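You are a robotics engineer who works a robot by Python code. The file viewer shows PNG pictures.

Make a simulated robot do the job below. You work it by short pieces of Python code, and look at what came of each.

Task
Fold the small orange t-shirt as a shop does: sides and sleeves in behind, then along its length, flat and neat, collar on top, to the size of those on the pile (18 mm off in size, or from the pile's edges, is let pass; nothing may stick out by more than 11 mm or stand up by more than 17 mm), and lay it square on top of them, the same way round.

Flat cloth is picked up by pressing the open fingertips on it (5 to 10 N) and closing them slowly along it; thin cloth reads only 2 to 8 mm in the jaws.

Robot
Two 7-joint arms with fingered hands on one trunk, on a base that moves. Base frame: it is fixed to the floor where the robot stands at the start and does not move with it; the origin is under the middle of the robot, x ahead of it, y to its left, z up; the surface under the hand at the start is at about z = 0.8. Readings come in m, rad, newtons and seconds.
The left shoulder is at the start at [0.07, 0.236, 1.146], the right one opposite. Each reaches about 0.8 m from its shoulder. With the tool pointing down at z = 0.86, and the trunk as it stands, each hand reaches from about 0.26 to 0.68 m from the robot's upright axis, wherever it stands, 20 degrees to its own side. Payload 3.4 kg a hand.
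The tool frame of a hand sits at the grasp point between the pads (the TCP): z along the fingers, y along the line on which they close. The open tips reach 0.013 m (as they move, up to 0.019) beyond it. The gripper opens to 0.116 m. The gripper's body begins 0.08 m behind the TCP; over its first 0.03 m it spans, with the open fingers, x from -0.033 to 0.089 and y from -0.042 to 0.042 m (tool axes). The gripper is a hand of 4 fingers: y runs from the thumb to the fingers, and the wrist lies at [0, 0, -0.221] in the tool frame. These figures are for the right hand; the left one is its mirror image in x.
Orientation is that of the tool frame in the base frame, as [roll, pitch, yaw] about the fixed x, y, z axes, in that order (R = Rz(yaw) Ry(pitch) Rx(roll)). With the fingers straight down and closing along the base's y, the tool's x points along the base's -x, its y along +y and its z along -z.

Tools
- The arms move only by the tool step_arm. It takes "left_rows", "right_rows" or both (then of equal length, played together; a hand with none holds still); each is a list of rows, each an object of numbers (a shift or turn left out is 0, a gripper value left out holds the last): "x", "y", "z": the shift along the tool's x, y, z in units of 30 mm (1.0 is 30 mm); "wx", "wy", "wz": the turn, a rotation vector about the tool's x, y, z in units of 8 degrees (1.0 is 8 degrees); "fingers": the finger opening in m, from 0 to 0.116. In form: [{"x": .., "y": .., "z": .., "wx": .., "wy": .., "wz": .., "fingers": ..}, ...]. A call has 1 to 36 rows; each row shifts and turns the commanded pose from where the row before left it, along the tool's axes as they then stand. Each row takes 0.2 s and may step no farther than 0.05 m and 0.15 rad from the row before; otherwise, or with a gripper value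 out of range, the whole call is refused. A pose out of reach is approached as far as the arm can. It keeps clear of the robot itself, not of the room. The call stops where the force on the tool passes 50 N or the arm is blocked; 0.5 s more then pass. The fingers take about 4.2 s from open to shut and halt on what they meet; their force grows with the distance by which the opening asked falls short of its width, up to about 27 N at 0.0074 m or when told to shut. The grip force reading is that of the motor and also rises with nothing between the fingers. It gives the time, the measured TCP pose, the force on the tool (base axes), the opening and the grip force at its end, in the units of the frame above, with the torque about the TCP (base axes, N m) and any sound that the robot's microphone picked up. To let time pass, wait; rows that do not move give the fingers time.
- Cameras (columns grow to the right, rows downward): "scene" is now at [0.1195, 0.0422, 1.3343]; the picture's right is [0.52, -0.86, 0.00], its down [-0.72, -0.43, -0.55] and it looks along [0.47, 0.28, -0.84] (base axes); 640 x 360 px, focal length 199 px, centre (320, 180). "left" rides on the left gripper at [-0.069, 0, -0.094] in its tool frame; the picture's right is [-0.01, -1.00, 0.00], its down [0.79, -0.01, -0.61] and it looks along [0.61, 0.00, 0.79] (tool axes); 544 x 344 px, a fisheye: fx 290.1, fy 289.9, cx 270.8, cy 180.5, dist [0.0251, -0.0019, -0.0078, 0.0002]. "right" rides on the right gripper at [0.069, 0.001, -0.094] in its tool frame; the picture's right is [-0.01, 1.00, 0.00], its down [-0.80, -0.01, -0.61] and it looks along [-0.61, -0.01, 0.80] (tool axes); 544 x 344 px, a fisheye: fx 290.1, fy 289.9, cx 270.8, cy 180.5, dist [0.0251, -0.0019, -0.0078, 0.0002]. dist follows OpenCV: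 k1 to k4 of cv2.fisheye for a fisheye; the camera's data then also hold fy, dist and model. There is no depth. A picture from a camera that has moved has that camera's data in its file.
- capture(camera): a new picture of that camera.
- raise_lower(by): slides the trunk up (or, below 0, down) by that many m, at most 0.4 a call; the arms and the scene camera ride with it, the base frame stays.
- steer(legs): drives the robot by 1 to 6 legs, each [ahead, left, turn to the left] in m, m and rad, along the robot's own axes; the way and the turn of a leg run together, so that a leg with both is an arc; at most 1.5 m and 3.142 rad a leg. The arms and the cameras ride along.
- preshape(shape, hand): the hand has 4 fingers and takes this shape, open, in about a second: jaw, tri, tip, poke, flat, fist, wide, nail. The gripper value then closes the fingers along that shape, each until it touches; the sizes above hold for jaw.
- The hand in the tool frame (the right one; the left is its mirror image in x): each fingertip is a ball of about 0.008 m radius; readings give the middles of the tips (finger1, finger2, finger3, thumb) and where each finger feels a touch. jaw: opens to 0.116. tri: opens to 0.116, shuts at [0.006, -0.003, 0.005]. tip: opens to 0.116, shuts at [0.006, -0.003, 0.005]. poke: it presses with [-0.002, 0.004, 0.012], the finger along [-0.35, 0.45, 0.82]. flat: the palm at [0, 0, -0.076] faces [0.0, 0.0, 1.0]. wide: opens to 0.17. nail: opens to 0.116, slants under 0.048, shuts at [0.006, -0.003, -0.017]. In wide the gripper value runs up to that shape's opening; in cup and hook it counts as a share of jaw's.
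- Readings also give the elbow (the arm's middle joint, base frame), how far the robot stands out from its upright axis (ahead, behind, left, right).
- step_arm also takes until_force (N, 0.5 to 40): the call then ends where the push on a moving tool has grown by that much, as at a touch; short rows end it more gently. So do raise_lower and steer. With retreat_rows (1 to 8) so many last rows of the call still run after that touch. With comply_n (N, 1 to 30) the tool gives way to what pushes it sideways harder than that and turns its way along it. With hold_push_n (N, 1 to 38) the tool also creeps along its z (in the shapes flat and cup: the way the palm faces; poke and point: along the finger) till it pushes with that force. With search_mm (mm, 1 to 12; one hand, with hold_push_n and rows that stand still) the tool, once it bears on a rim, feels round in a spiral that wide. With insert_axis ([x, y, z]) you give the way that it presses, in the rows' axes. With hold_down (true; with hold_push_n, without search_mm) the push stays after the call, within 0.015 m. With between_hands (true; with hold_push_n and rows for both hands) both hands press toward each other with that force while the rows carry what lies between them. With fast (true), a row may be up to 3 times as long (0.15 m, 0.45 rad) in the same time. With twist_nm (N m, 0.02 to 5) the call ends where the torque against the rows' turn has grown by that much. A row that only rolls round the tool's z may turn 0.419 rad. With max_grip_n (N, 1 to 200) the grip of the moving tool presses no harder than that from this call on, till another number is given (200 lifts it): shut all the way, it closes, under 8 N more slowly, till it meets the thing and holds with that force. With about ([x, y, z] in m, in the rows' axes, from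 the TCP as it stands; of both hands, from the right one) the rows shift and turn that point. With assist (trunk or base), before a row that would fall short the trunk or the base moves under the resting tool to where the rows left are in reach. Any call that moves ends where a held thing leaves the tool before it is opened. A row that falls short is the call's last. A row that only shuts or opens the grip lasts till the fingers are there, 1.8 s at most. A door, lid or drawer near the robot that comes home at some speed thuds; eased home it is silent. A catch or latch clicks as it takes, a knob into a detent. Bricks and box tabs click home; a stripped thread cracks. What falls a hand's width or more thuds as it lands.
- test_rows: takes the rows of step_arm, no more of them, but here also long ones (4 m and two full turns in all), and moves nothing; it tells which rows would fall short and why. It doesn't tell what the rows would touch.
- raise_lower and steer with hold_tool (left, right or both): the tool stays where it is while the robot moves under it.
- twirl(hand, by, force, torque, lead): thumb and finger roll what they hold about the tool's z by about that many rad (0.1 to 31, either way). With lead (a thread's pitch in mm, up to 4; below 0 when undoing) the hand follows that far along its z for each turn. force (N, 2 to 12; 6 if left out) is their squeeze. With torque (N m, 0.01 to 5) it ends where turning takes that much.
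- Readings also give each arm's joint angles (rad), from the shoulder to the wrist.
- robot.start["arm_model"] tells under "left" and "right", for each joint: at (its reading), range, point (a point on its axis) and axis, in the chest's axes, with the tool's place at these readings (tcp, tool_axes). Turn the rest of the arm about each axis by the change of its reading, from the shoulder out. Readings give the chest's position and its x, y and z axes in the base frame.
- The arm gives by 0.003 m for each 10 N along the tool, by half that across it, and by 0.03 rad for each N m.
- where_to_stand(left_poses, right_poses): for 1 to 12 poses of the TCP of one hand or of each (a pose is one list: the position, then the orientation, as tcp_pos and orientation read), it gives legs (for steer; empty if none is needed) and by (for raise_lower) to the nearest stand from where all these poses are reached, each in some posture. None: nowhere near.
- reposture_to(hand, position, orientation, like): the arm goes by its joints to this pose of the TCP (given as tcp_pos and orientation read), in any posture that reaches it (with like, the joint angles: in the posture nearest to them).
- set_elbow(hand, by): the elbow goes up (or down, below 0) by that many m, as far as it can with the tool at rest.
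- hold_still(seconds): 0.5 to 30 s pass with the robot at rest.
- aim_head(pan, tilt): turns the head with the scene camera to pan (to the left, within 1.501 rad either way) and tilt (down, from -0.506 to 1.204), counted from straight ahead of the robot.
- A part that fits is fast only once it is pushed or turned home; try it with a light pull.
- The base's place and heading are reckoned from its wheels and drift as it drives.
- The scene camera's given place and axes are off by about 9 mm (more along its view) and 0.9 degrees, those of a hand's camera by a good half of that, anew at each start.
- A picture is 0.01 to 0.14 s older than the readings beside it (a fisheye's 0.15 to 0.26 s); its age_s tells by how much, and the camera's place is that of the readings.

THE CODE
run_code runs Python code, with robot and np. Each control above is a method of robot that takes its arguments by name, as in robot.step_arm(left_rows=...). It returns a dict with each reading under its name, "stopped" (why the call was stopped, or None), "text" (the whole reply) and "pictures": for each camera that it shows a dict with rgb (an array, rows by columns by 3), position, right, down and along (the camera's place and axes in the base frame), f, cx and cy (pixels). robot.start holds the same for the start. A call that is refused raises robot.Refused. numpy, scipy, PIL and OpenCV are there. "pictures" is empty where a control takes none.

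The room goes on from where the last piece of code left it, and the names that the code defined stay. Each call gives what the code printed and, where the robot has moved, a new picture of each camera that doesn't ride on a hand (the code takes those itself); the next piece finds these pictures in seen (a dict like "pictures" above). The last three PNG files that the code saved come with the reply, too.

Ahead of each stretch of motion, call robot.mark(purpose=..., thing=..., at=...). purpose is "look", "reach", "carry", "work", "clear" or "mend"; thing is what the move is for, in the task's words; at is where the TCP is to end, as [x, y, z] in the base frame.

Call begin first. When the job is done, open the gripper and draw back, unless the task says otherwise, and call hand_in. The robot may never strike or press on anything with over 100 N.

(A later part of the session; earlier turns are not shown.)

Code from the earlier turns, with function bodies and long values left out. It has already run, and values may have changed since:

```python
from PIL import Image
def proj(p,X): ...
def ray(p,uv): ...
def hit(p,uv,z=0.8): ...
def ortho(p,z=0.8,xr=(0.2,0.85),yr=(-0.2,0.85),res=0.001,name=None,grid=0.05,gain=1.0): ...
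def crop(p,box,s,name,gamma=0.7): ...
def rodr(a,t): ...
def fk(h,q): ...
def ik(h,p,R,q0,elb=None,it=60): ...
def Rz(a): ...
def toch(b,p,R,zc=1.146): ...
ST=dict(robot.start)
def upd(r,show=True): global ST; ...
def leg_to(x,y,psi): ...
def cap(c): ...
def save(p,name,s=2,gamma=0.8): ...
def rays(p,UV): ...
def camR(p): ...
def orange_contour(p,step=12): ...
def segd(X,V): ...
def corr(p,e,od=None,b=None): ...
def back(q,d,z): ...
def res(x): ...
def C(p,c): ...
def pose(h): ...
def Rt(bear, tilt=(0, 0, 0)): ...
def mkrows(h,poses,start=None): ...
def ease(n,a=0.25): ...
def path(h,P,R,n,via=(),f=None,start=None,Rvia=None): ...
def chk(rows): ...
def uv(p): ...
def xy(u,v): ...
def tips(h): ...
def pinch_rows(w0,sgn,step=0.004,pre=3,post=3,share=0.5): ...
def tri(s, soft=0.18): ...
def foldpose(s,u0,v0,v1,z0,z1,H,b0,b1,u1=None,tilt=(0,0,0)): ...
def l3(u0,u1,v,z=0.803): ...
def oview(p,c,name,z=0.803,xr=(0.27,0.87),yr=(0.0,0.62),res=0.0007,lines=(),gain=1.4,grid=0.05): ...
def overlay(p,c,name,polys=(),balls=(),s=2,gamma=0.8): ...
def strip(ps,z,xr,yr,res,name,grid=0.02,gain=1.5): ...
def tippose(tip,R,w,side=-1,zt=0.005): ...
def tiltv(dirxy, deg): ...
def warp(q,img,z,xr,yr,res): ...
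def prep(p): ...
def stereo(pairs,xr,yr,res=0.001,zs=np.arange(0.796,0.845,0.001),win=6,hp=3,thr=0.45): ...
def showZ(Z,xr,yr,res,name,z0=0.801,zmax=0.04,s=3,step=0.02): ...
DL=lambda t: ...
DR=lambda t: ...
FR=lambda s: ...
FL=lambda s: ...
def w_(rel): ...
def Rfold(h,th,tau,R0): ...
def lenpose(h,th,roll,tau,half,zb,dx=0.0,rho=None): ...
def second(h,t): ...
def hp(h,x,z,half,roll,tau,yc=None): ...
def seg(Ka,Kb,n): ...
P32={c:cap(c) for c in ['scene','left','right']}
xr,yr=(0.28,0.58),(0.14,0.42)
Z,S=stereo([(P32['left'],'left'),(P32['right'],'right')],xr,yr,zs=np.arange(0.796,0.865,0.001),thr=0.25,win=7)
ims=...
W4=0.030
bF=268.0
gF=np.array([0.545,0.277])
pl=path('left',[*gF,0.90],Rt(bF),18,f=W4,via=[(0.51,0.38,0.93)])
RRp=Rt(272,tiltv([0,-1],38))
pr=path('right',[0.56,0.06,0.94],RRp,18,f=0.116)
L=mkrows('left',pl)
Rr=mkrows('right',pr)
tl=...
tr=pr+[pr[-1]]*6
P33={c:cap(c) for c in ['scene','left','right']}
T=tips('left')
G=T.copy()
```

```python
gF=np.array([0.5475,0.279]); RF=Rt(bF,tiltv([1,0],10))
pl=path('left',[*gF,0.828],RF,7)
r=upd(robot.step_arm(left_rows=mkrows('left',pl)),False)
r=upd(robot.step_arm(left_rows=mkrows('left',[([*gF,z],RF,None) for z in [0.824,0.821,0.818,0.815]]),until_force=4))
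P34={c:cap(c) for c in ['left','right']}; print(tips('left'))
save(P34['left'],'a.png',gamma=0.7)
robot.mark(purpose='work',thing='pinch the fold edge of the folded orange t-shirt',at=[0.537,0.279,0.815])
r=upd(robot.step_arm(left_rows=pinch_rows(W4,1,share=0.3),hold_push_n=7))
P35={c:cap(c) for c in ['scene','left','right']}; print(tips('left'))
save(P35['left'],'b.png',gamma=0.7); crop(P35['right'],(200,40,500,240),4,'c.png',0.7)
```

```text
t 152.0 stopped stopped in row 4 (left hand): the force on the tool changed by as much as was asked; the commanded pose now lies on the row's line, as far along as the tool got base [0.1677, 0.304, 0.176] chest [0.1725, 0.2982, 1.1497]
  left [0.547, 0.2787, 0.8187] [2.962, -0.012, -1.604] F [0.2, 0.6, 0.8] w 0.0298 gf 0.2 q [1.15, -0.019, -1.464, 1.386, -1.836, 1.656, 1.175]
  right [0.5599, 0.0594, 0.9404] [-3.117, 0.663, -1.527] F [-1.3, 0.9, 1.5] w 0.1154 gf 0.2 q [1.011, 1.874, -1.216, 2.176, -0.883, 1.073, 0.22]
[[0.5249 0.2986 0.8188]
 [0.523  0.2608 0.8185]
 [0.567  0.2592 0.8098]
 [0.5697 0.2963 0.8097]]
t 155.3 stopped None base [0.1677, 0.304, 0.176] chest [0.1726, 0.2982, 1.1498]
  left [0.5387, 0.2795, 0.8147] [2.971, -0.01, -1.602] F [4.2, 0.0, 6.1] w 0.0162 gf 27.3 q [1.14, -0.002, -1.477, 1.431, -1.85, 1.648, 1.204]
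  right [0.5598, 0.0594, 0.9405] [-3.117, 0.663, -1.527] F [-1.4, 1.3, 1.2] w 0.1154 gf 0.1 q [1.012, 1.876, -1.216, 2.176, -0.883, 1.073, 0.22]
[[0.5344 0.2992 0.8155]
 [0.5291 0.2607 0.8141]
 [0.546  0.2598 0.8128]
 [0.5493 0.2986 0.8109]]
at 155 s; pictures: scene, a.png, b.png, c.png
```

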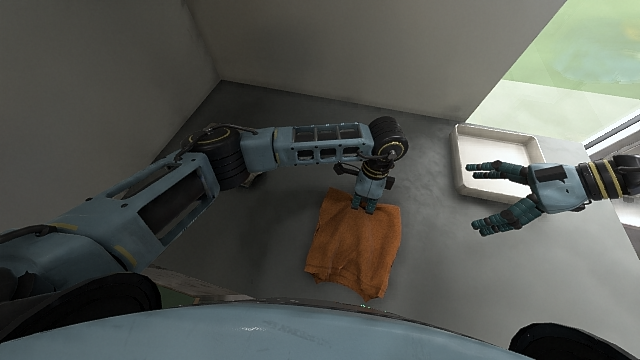

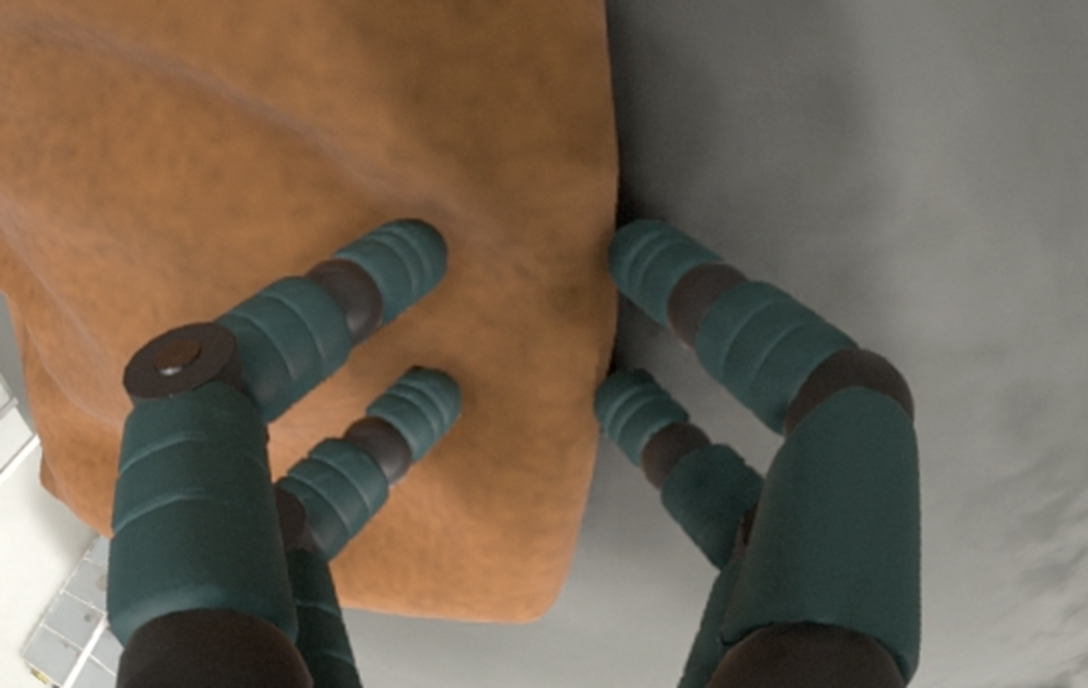

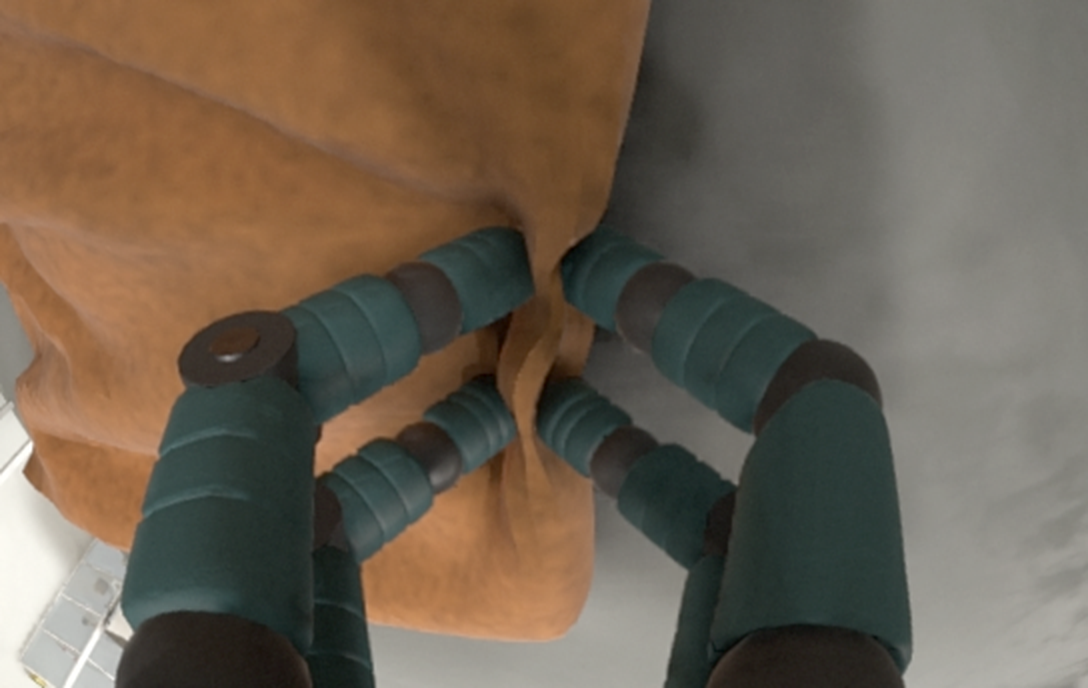

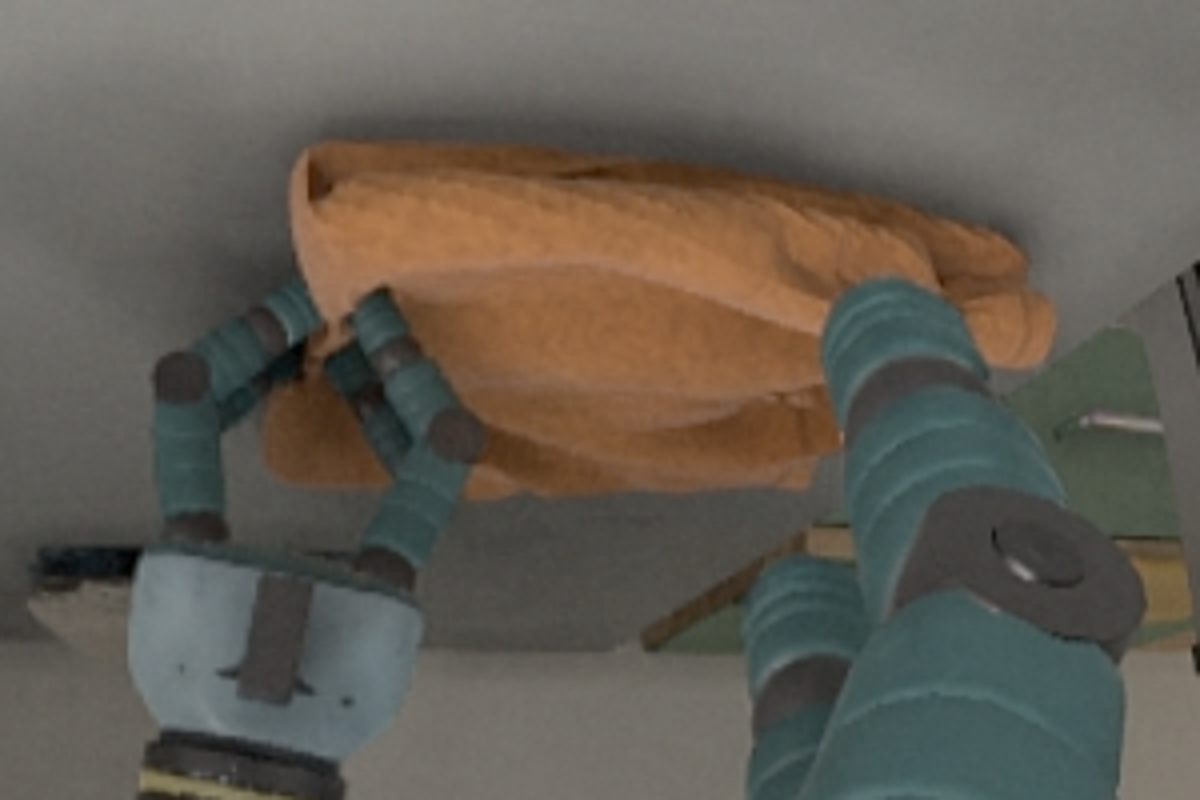

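```python
robot.mark(purpose='carry',thing='folded orange t-shirt, turned over, onto the pile',at=[0.593,0.80,0.86])
pl=path('left',[0.525,0.279,0.975],Rt(bF,tiltv([1,0],15)),12,via=[(0.540,0.279,0.88)])
pl=[(p,R,0.0) for p,R,_ in pl]
r=upd(robot.step_arm(left_rows=mkrows('left',pl)))
P36={c:cap(c) for c in ['scene','left','right']}
crop(P36['scene'],(260,110,460,320),5,'a.png',0.7); save(P36['left'],'b.png',gamma=0.7)
im=((P36['right']['rgb'][::-1,::-1]/255.)**0.7*255).astype(np.uint8); Image.fromarray(im).resize((1088,688),Image.LANCZOS).save('c.png')
```

```text
t 158.2 stopped None base [0.1677, 0.304, 0.176] chest [0.1724, 0.2982, 1.1488]
  left [0.5244, 0.2789, 0.9727] [2.878, -0.009, -1.607] F [-0.4, 0.6, -1.1] w 0.0154 gf 26.9 q [1.553, -0.007, -1.435, 1.475, -1.344, 1.768, 1.307]
  right [0.5597, 0.0594, 0.9406] [-3.117, 0.663, -1.527] F [-0.9, 0.9, 1.7] w 0.1154 gf 0.1 q [1.012, 1.876, -1.215, 2.178, -0.881, 1.077, 0.222]
at 159 s; pictures: scene, a.png, b.png, c.png
```

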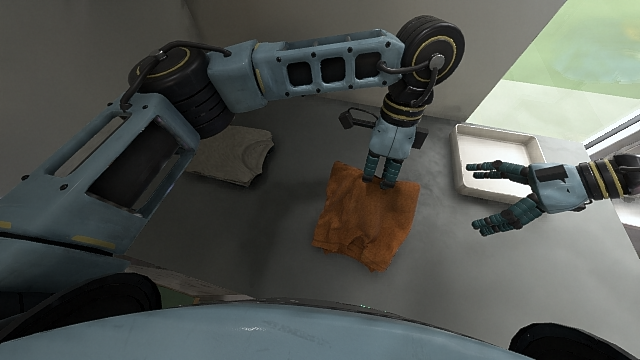

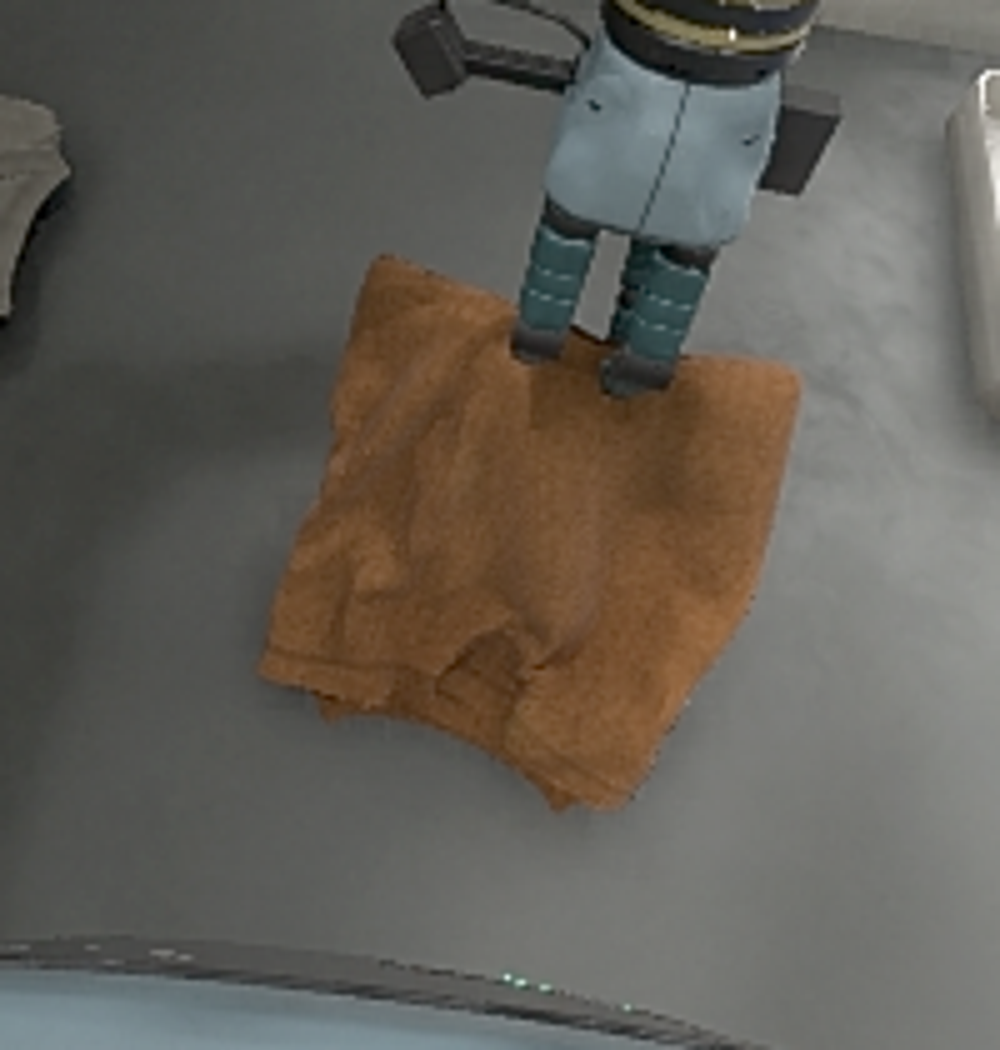

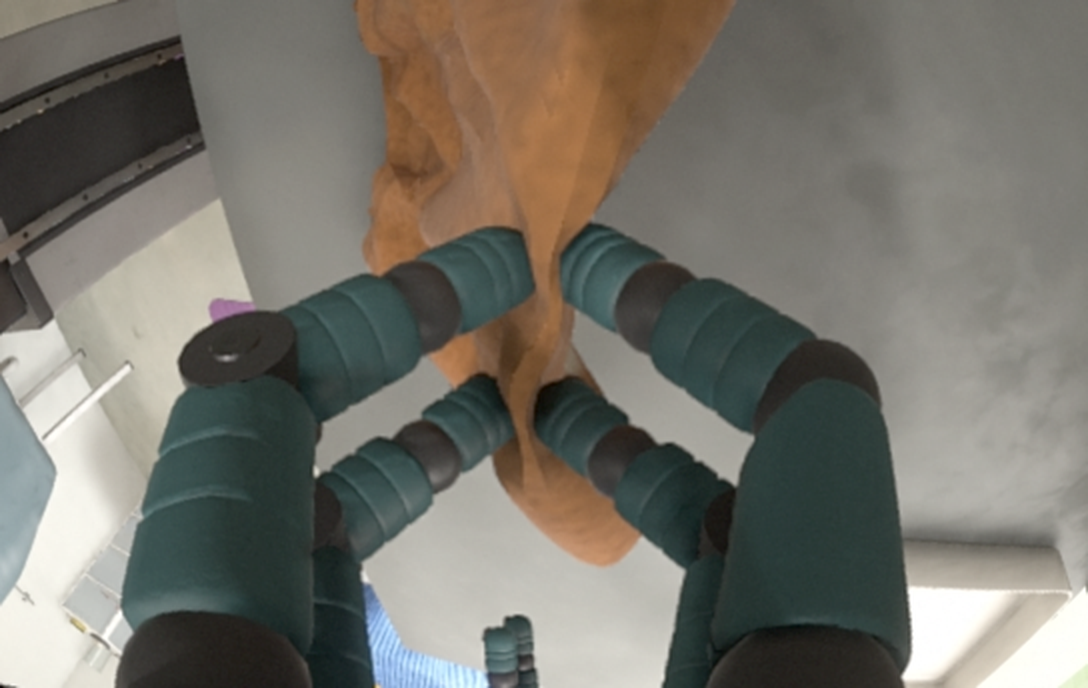

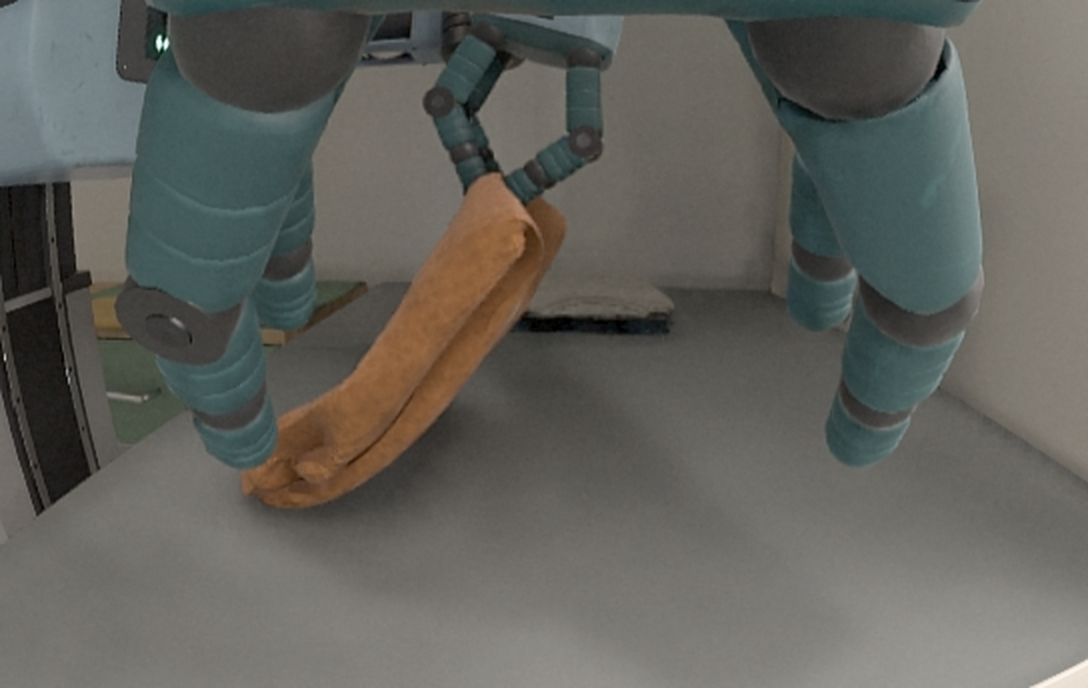

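```python
bT=182.0
pl=path('left',[0.603,0.50,1.10],Rt(bT),30,via=[(0.478,0.285,1.06),(0.50,0.36,1.105)],Rvia=[Rt(bF,tiltv([1,0],3)),Rt(228)])
pl=[(p,R,0.0) for p,R,_ in pl]
L=mkrows('left',pl); print(chk(L)); t=robot.test_rows(left_rows=L)['text']; print(t)
if t.startswith('every'):
    r=upd(robot.step_arm(left_rows=L))
    P37={c:cap(c) for c in ['scene','left','right']}
    crop(P37['scene'],(100,30,400,260),4,'a.png',0.65); save(P37['left'],'b.png',gamma=0.7)
    def saveR(p,name,box=None,s=2):
        im=((p['rgb'][::-1,::-1]/255.)**0.65*255).astype(np.uint8); I=Image.fromarray(im)
        if box: I=I.crop(box)
        I.resize((I.width*s,I.height*s),Image.LANCZOS).save(name)
    saveR(P37['right'],'c.png',(170,0,420,220),4)
```

```text
(np.float64(0.01748311560967866), np.float64(0.1043277560363242))
every row is in reach
left fingertips at the last pose, as now bent (base frame): [[0.623, 0.505, 1.099], [0.585, 0.507, 1.098], [0.585, 0.49, 1.099], [0.623, 0.489, 1.098]]
t 164.9 stopped None base [0.1677, 0.304, 0.176] chest [0.1724, 0.2992, 1.1506]
  left [0.6039, 0.4991, 1.0997] [3.14, -0.005, -3.107] F [-0.2, 0.1, -0.7] w 0.0145 gf 27.1 q [1.957, 0.588, -1.536, 1.609, -1.232, 1.806, -0.648]
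  right [0.5598, 0.0595, 0.9406] [-3.117, 0.663, -1.527] F [-1.2, 0.5, 1.5] w 0.1154 gf 0.0 q [1.012, 1.876, -1.222, 2.175, -0.881, 1.073, 0.216]
at 166 s; pictures: scene, a.png, b.png, c.png
```

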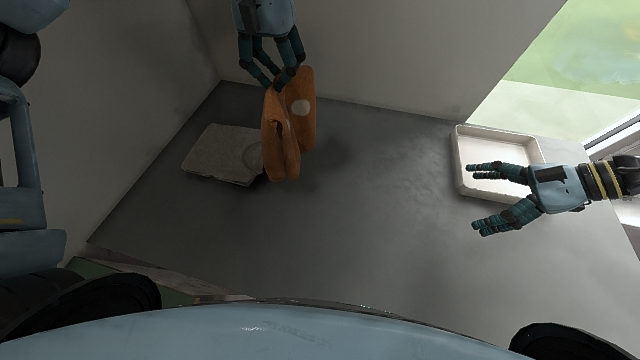

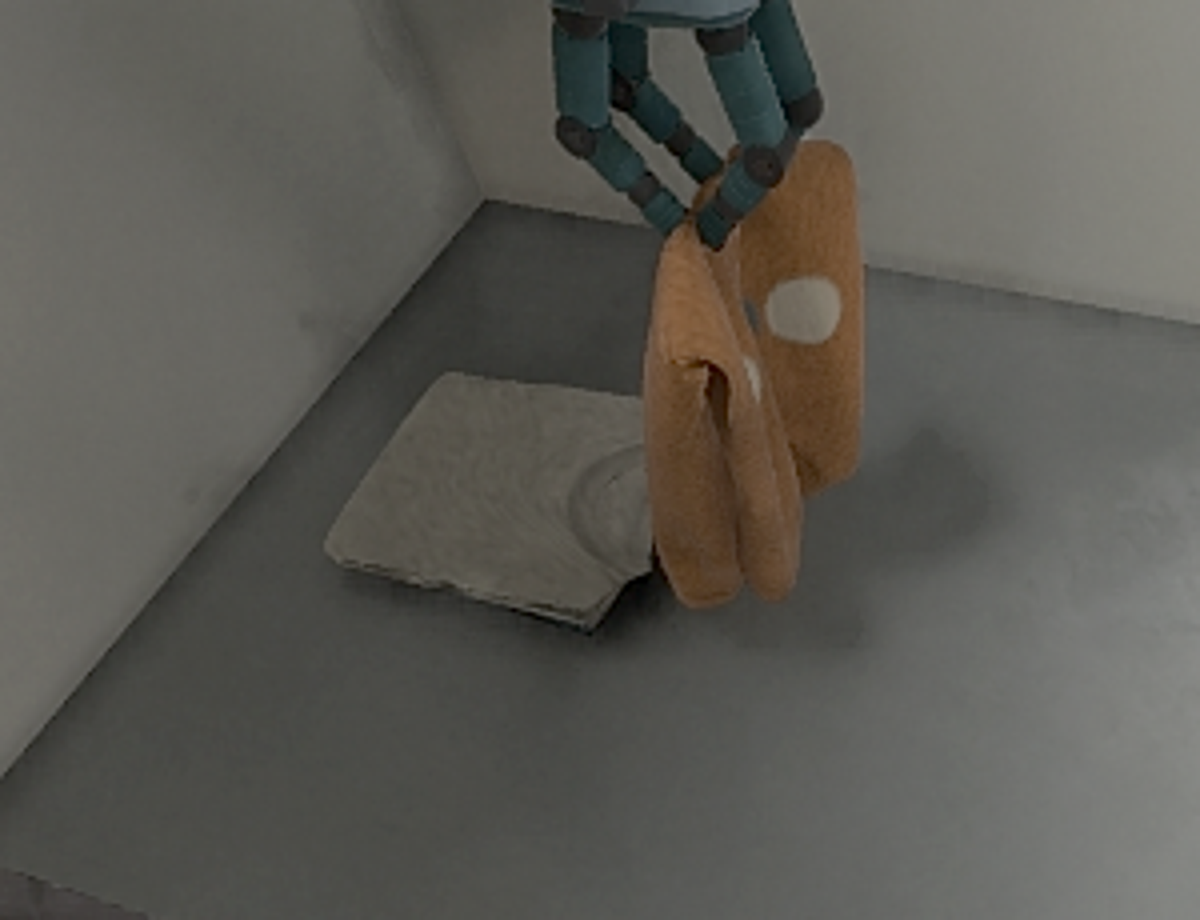

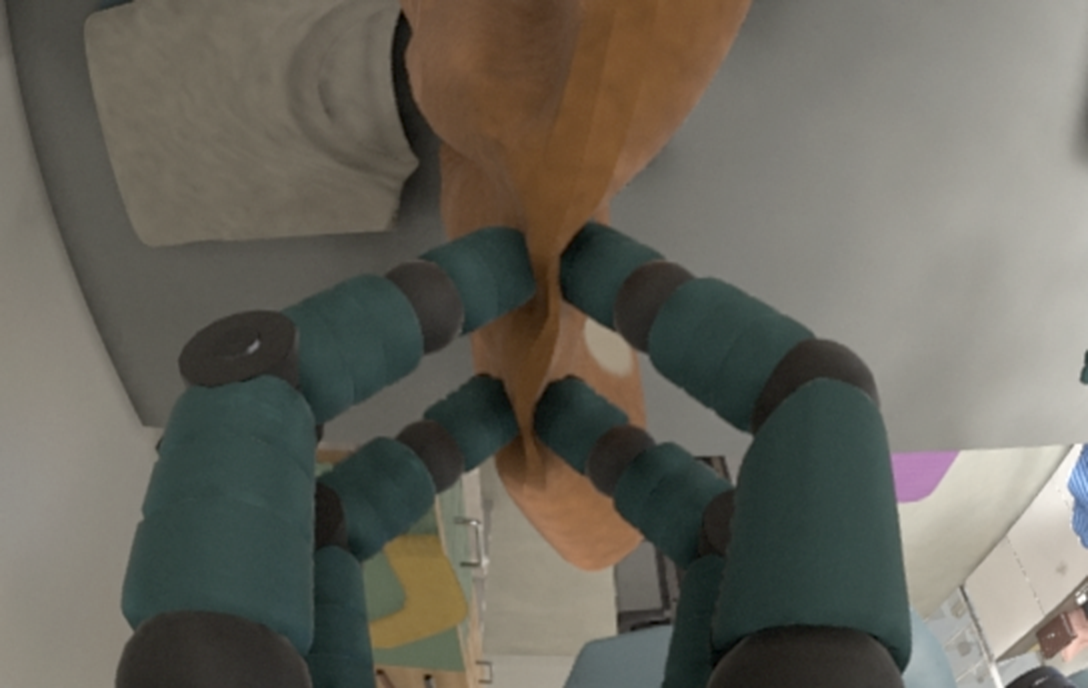

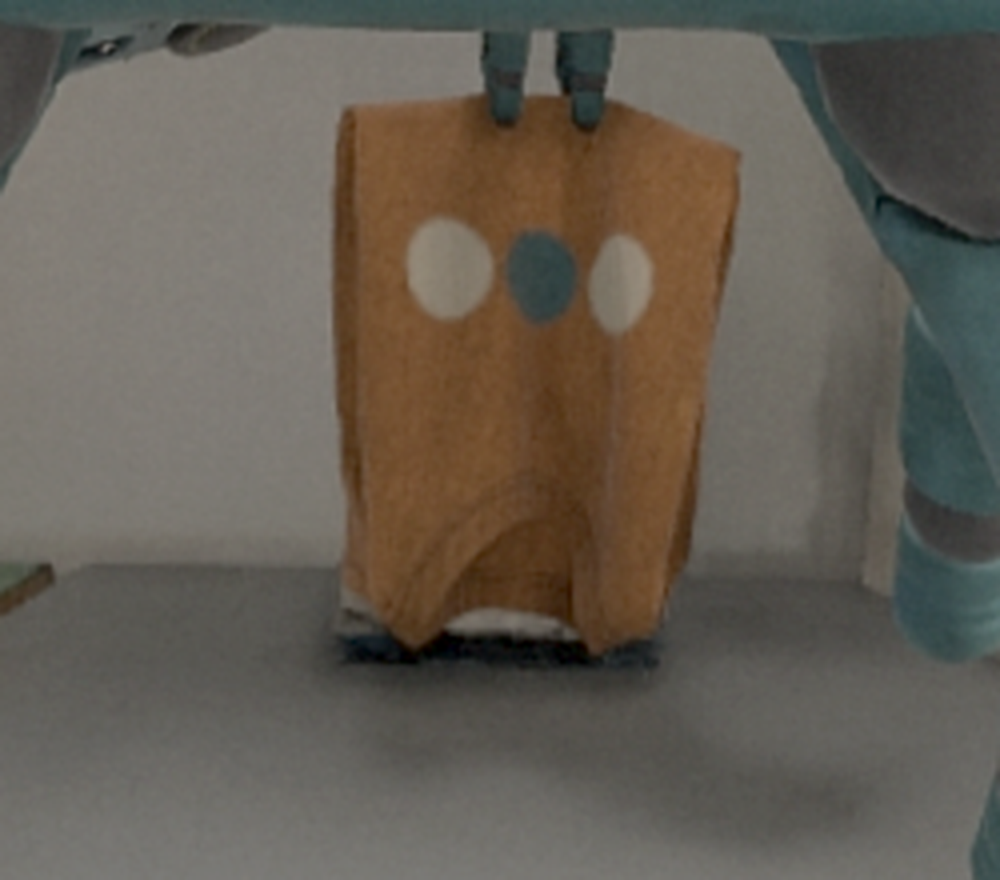

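```python
strip([(P37['left'],'left'),(P37['scene'],'scene')],0.833,(0.46,0.74),(0.52,0.86),0.0005,'a.png',gain=2.2);
def onplane(p,c,uvp,axis,val):
    q=C(p,c); d=ray(q,uvp); return q['position']+d*(val-q['position'][axis])/d[axis]
def unR(px,box=(170,0),s=4): return (543-(box[0]+px[0]/s-0.5+0.125),343-(box[1]+px[1]/s-0.5+0.125))
for nm,px,yv in [('tipQ',(415,652),0.485),('tipP',(597,655),0.47),('topQ',(345,108),0.48),('topP',(740,153),0.44),('crest',(545,97),0.5),('hemQ',(345,600),0.52),('pile top',(510,610),0.6),('pile blue bottom',(510,663),0.585)]:
    print(nm,onplane(P37['right'],'right',unR(px),1,yv).round(3))
saveR(P36['right'],'b.png',(240,125,350,180),10)
```

```text
tipQ [0.552 0.485 0.839]
tipP [0.637 0.47  0.843]
topQ [0.516 0.48  1.095]
topP [0.688 0.44  1.073]
crest [0.608 0.5   1.107]
hemQ [0.515 0.52  0.857]
pile top [0.604 0.6   0.836]
pile blue bottom [0.604 0.585 0.809]
at 166 s; pictures: a.png, b.png
```

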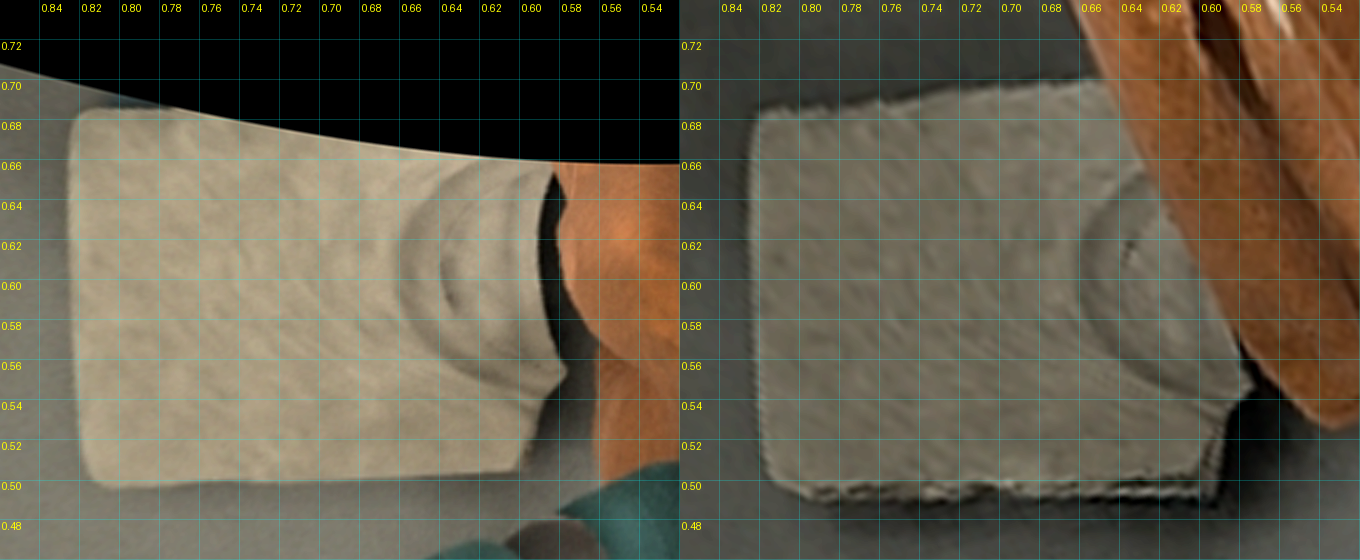

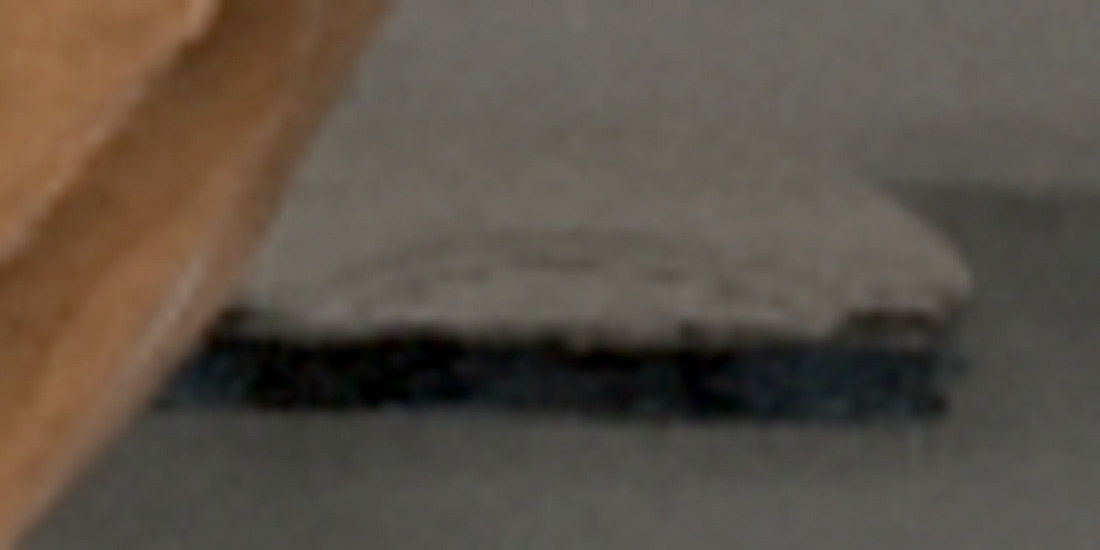

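```python
pl=path('left',[0.602,0.615,1.055],Rt(bT,tiltv([0,1],8)),12,via=[(0.603,0.535,1.072)])
pl=[(p,R,0.0) for p,R,_ in pl]
r=upd(robot.step_arm(left_rows=mkrows('left',pl)))
P38={c:cap(c) for c in ['scene','left','right']}
crop(P38['scene'],(140,50,340,220),6,'a.png',0.6); save(P38['left'],'b.png',gamma=0.7); saveR(P38['right'],'c.png',(210,20,390,200),5)
```

```text
t 168.9 stopped None base [0.1677, 0.304, 0.176] chest [0.1722, 0.2998, 1.1506]
  left [0.6026, 0.6152, 1.0547] [-3.002, -0.004, -3.108] F [0.0, 0.4, -0.2] w 0.0144 gf 27.0 q [1.826, 0.946, -1.522, 1.655, -1.279, 1.733, -0.956]
  right [0.5597, 0.06, 0.9407] [-3.117, 0.663, -1.527] F [-1.2, 0.4, 1.3] w 0.1154 gf 0.0 q [1.012, 1.874, -1.222, 2.175, -0.881, 1.073, 0.216]
at 169 s; pictures: scene, a.png, b.png, c.png
```

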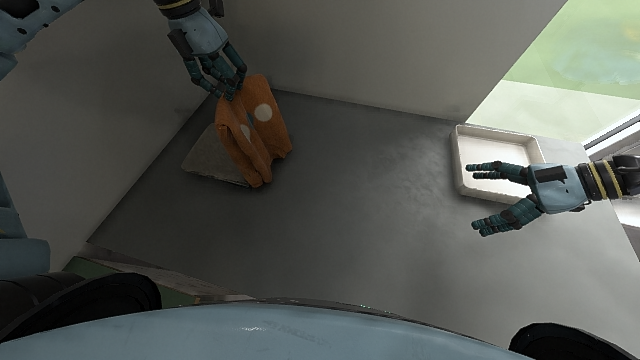

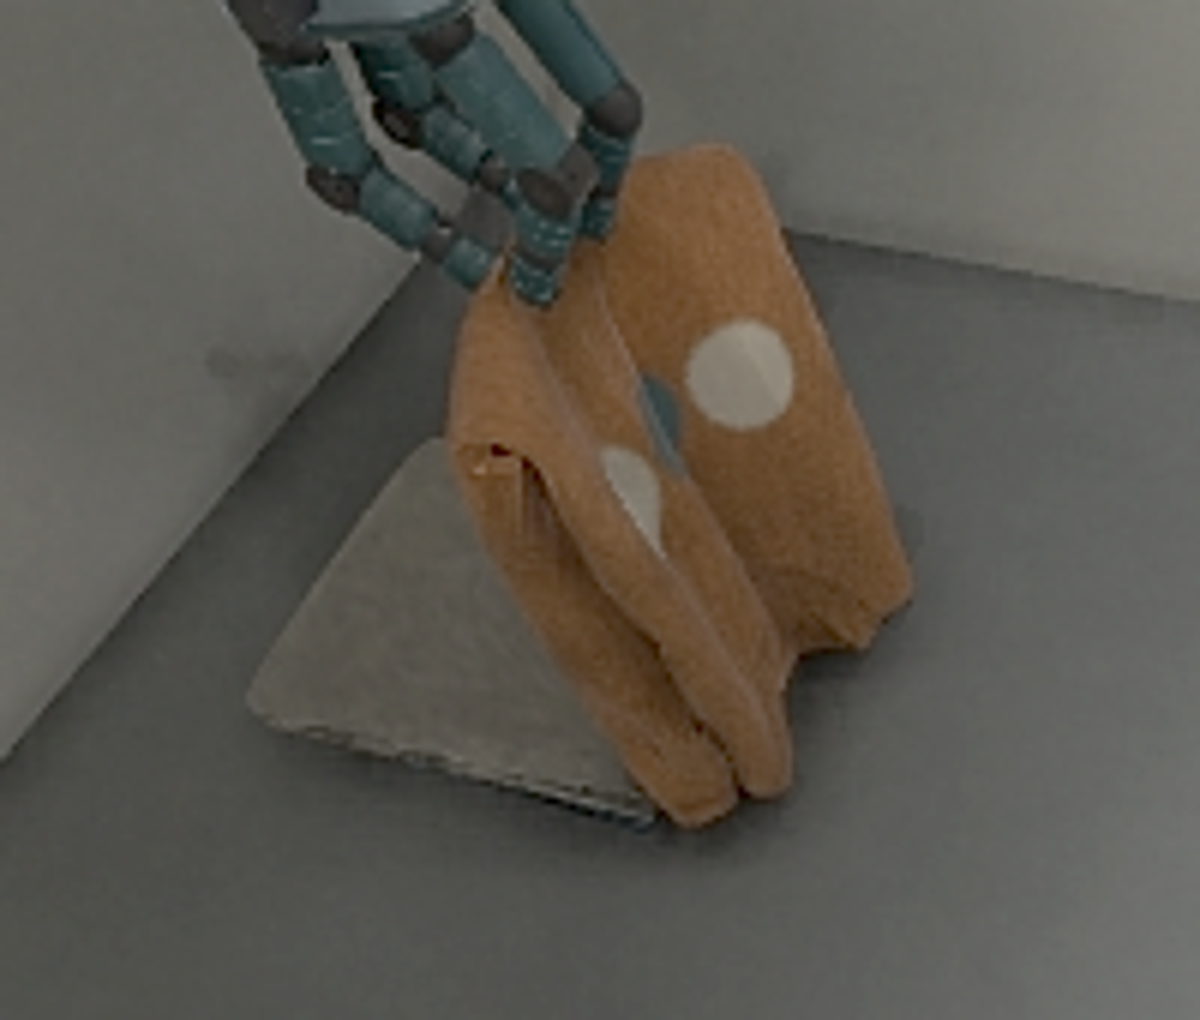

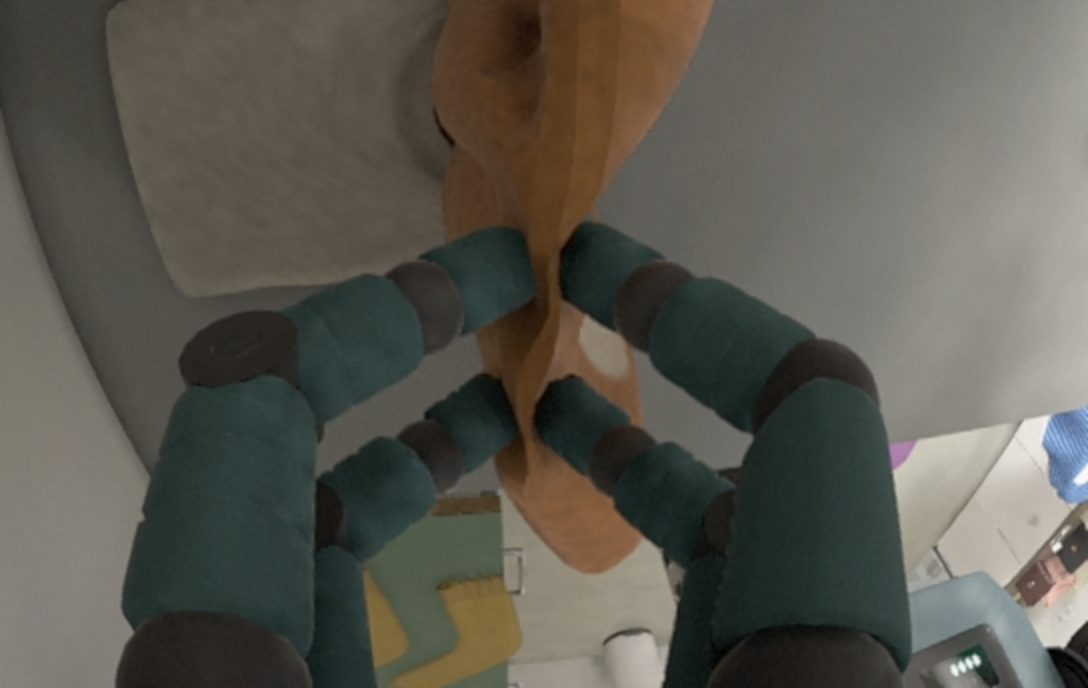

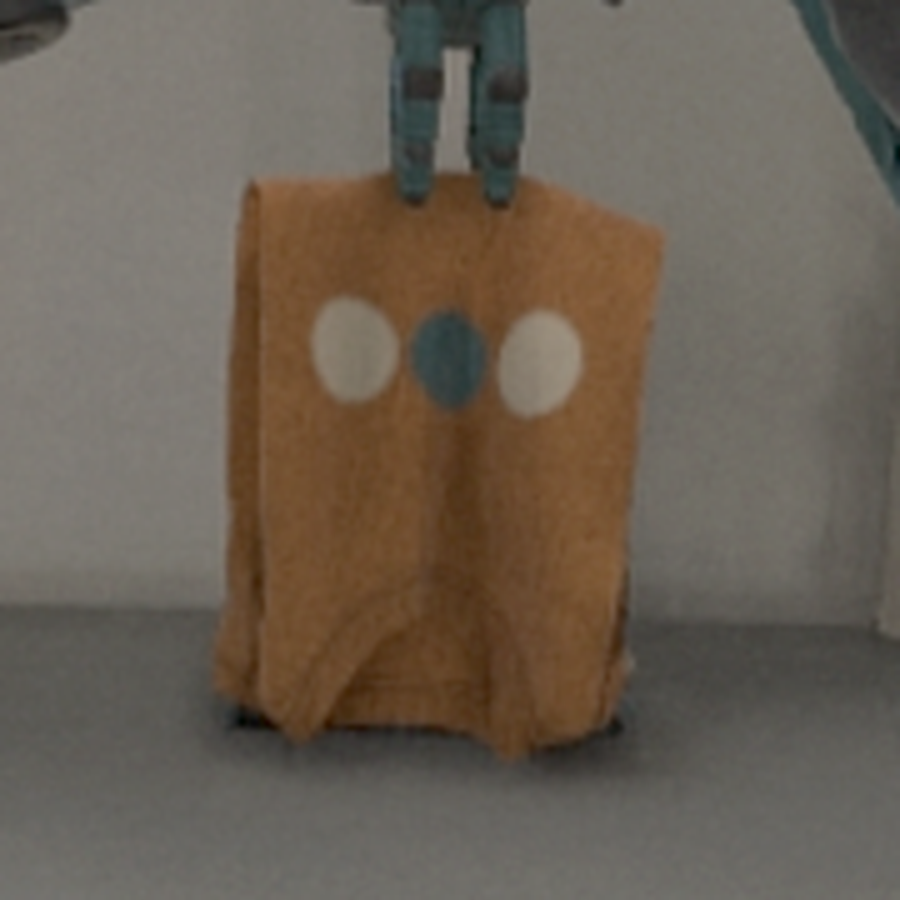

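```python
print([onplane(P38['scene'],'scene',px,2,0.801).round(3) for px in [(87,241),(130,189),(175,135)]],onplane(P37['scene'],'scene',(221,80),2,0.801).round(3), onplane(P37['left'],'left',(72,213),2,0.801).round(3),ST['left_elbow'])
def arcp(th,rad,tl,x=None):
    y=0.585+rad*np.cos(np.radians(th)); z=0.835+rad*np.sin(np.radians(th))
    return ([0.602-0.035*(y-0.615) if x is None else x,y,z],Rt(bT,tiltv([0,1],tl)),0.0)
pl=[arcp(82-(82-22)*t,0.222-0.004*np.sin(np.pi*t)-0.002*t,8+2*t) for t in ease(16)]
L=mkrows('left',pl); print(chk(L),pl[-1][0]); t=robot.test_rows(left_rows=L)['text']; print(t)
q=np.array(ST['left_joint angles']); bb=(0.1722,0.2998,0.176)
for P,R,_ in pl[3::4]+[([0.594,0.825,0.86],Rt(bT,tiltv([0,1],10)),0)]:
    q,e_=ik('left',*toch(bb,P,R,1.1506),q); print(((Rz(bb[2])@fk('left',q)[2][[3,5]].T).T+[bb[0],bb[1],1.1506]).round(3).tolist())
```

```text
[array([0.249, 0.939, 0.801]), array([0.404, 0.941, 0.801]), array([0.621, 0.942, 0.801])] [0.94  0.944 0.801] [0.255 0.941 0.801] [0.336, 0.777, 1.198]
(np.float64(0.01868652873479006), np.float64(0.002838788542400464)) [np.float64(0.5959106843198357), np.float64(0.7889804480046931), np.float64(0.9174134505515006)]
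every row is in reach
left fingertips at the last pose, as now bent (base frame): [[0.615, 0.794, 0.916], [0.577, 0.795, 0.914], [0.577, 0.78, 0.917], [0.615, 0.778, 0.917]]
[[0.321, 0.785, 1.191], [0.601, 0.687, 1.262]]
[[0.3, 0.796, 1.176], [0.598, 0.753, 1.225]]
[[0.292, 0.8, 1.16], [0.597, 0.806, 1.17]]
[[0.293, 0.8, 1.151], [0.596, 0.827, 1.135]]
[[0.302, 0.796, 1.134], [0.594, 0.863, 1.078]]
at 169 s; pictures: scene
```

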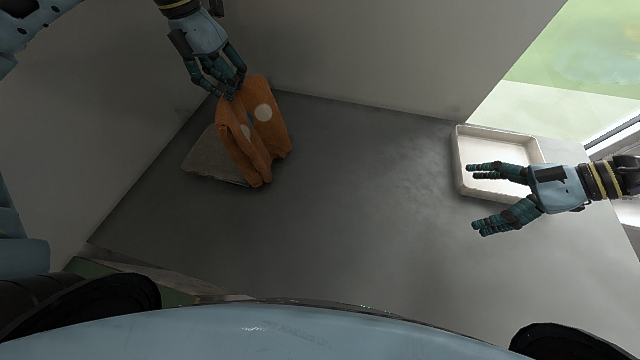

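```python
pl=[arcp(82-(82-20)*t,0.222-0.004*np.sin(np.pi*t)-0.002*t,8-2*t) for t in ease(16)]
r=upd(robot.step_arm(left_rows=mkrows('left',pl)))
P39={c:cap(c) for c in ['scene','left','right']}
PILE=np.array([[0.497,0.815],[0.591,0.824],[0.688,0.824],[0.702,0.61],[0.657,0.583],[0.605,0.59],[0.553,0.576],[0.497,0.597],[0.497,0.815]])
PILE3=np.c_[PILE,np.full(len(PILE),0.833)]
oview(P39['scene'],'scene','a.png',z=0.855,xr=(0.44,0.76),yr=(0.5,0.88),res=0.0004,lines=[PILE3],gain=2.2,grid=0.02)
overlay(P39['left'],'left','b.png',[PILE3],gamma=0.7); saveR(P39['right'],'c.png',(230,70,370,190),7)
```

```text
t 173.6 stopped None base [0.1677, 0.304, 0.176] chest [0.1719, 0.3002, 1.1494]
  left [0.5955, 0.7909, 0.9101] [-3.037, -0.004, -3.108] F [0.1, 0.4, 0.6] w 0.0144 gf 27.2 q [1.588, 1.157, -1.649, 1.395, -1.449, 1.501, -1.484]
  right [0.5595, 0.0604, 0.9409] [-3.115, 0.663, -1.527] F [-1.1, 0.5, 1.3] w 0.1154 gf 0.0 q [1.014, 1.876, -1.218, 2.175, -0.881, 1.075, 0.218]
at 174 s; pictures: scene, a.png, b.png, c.png
```

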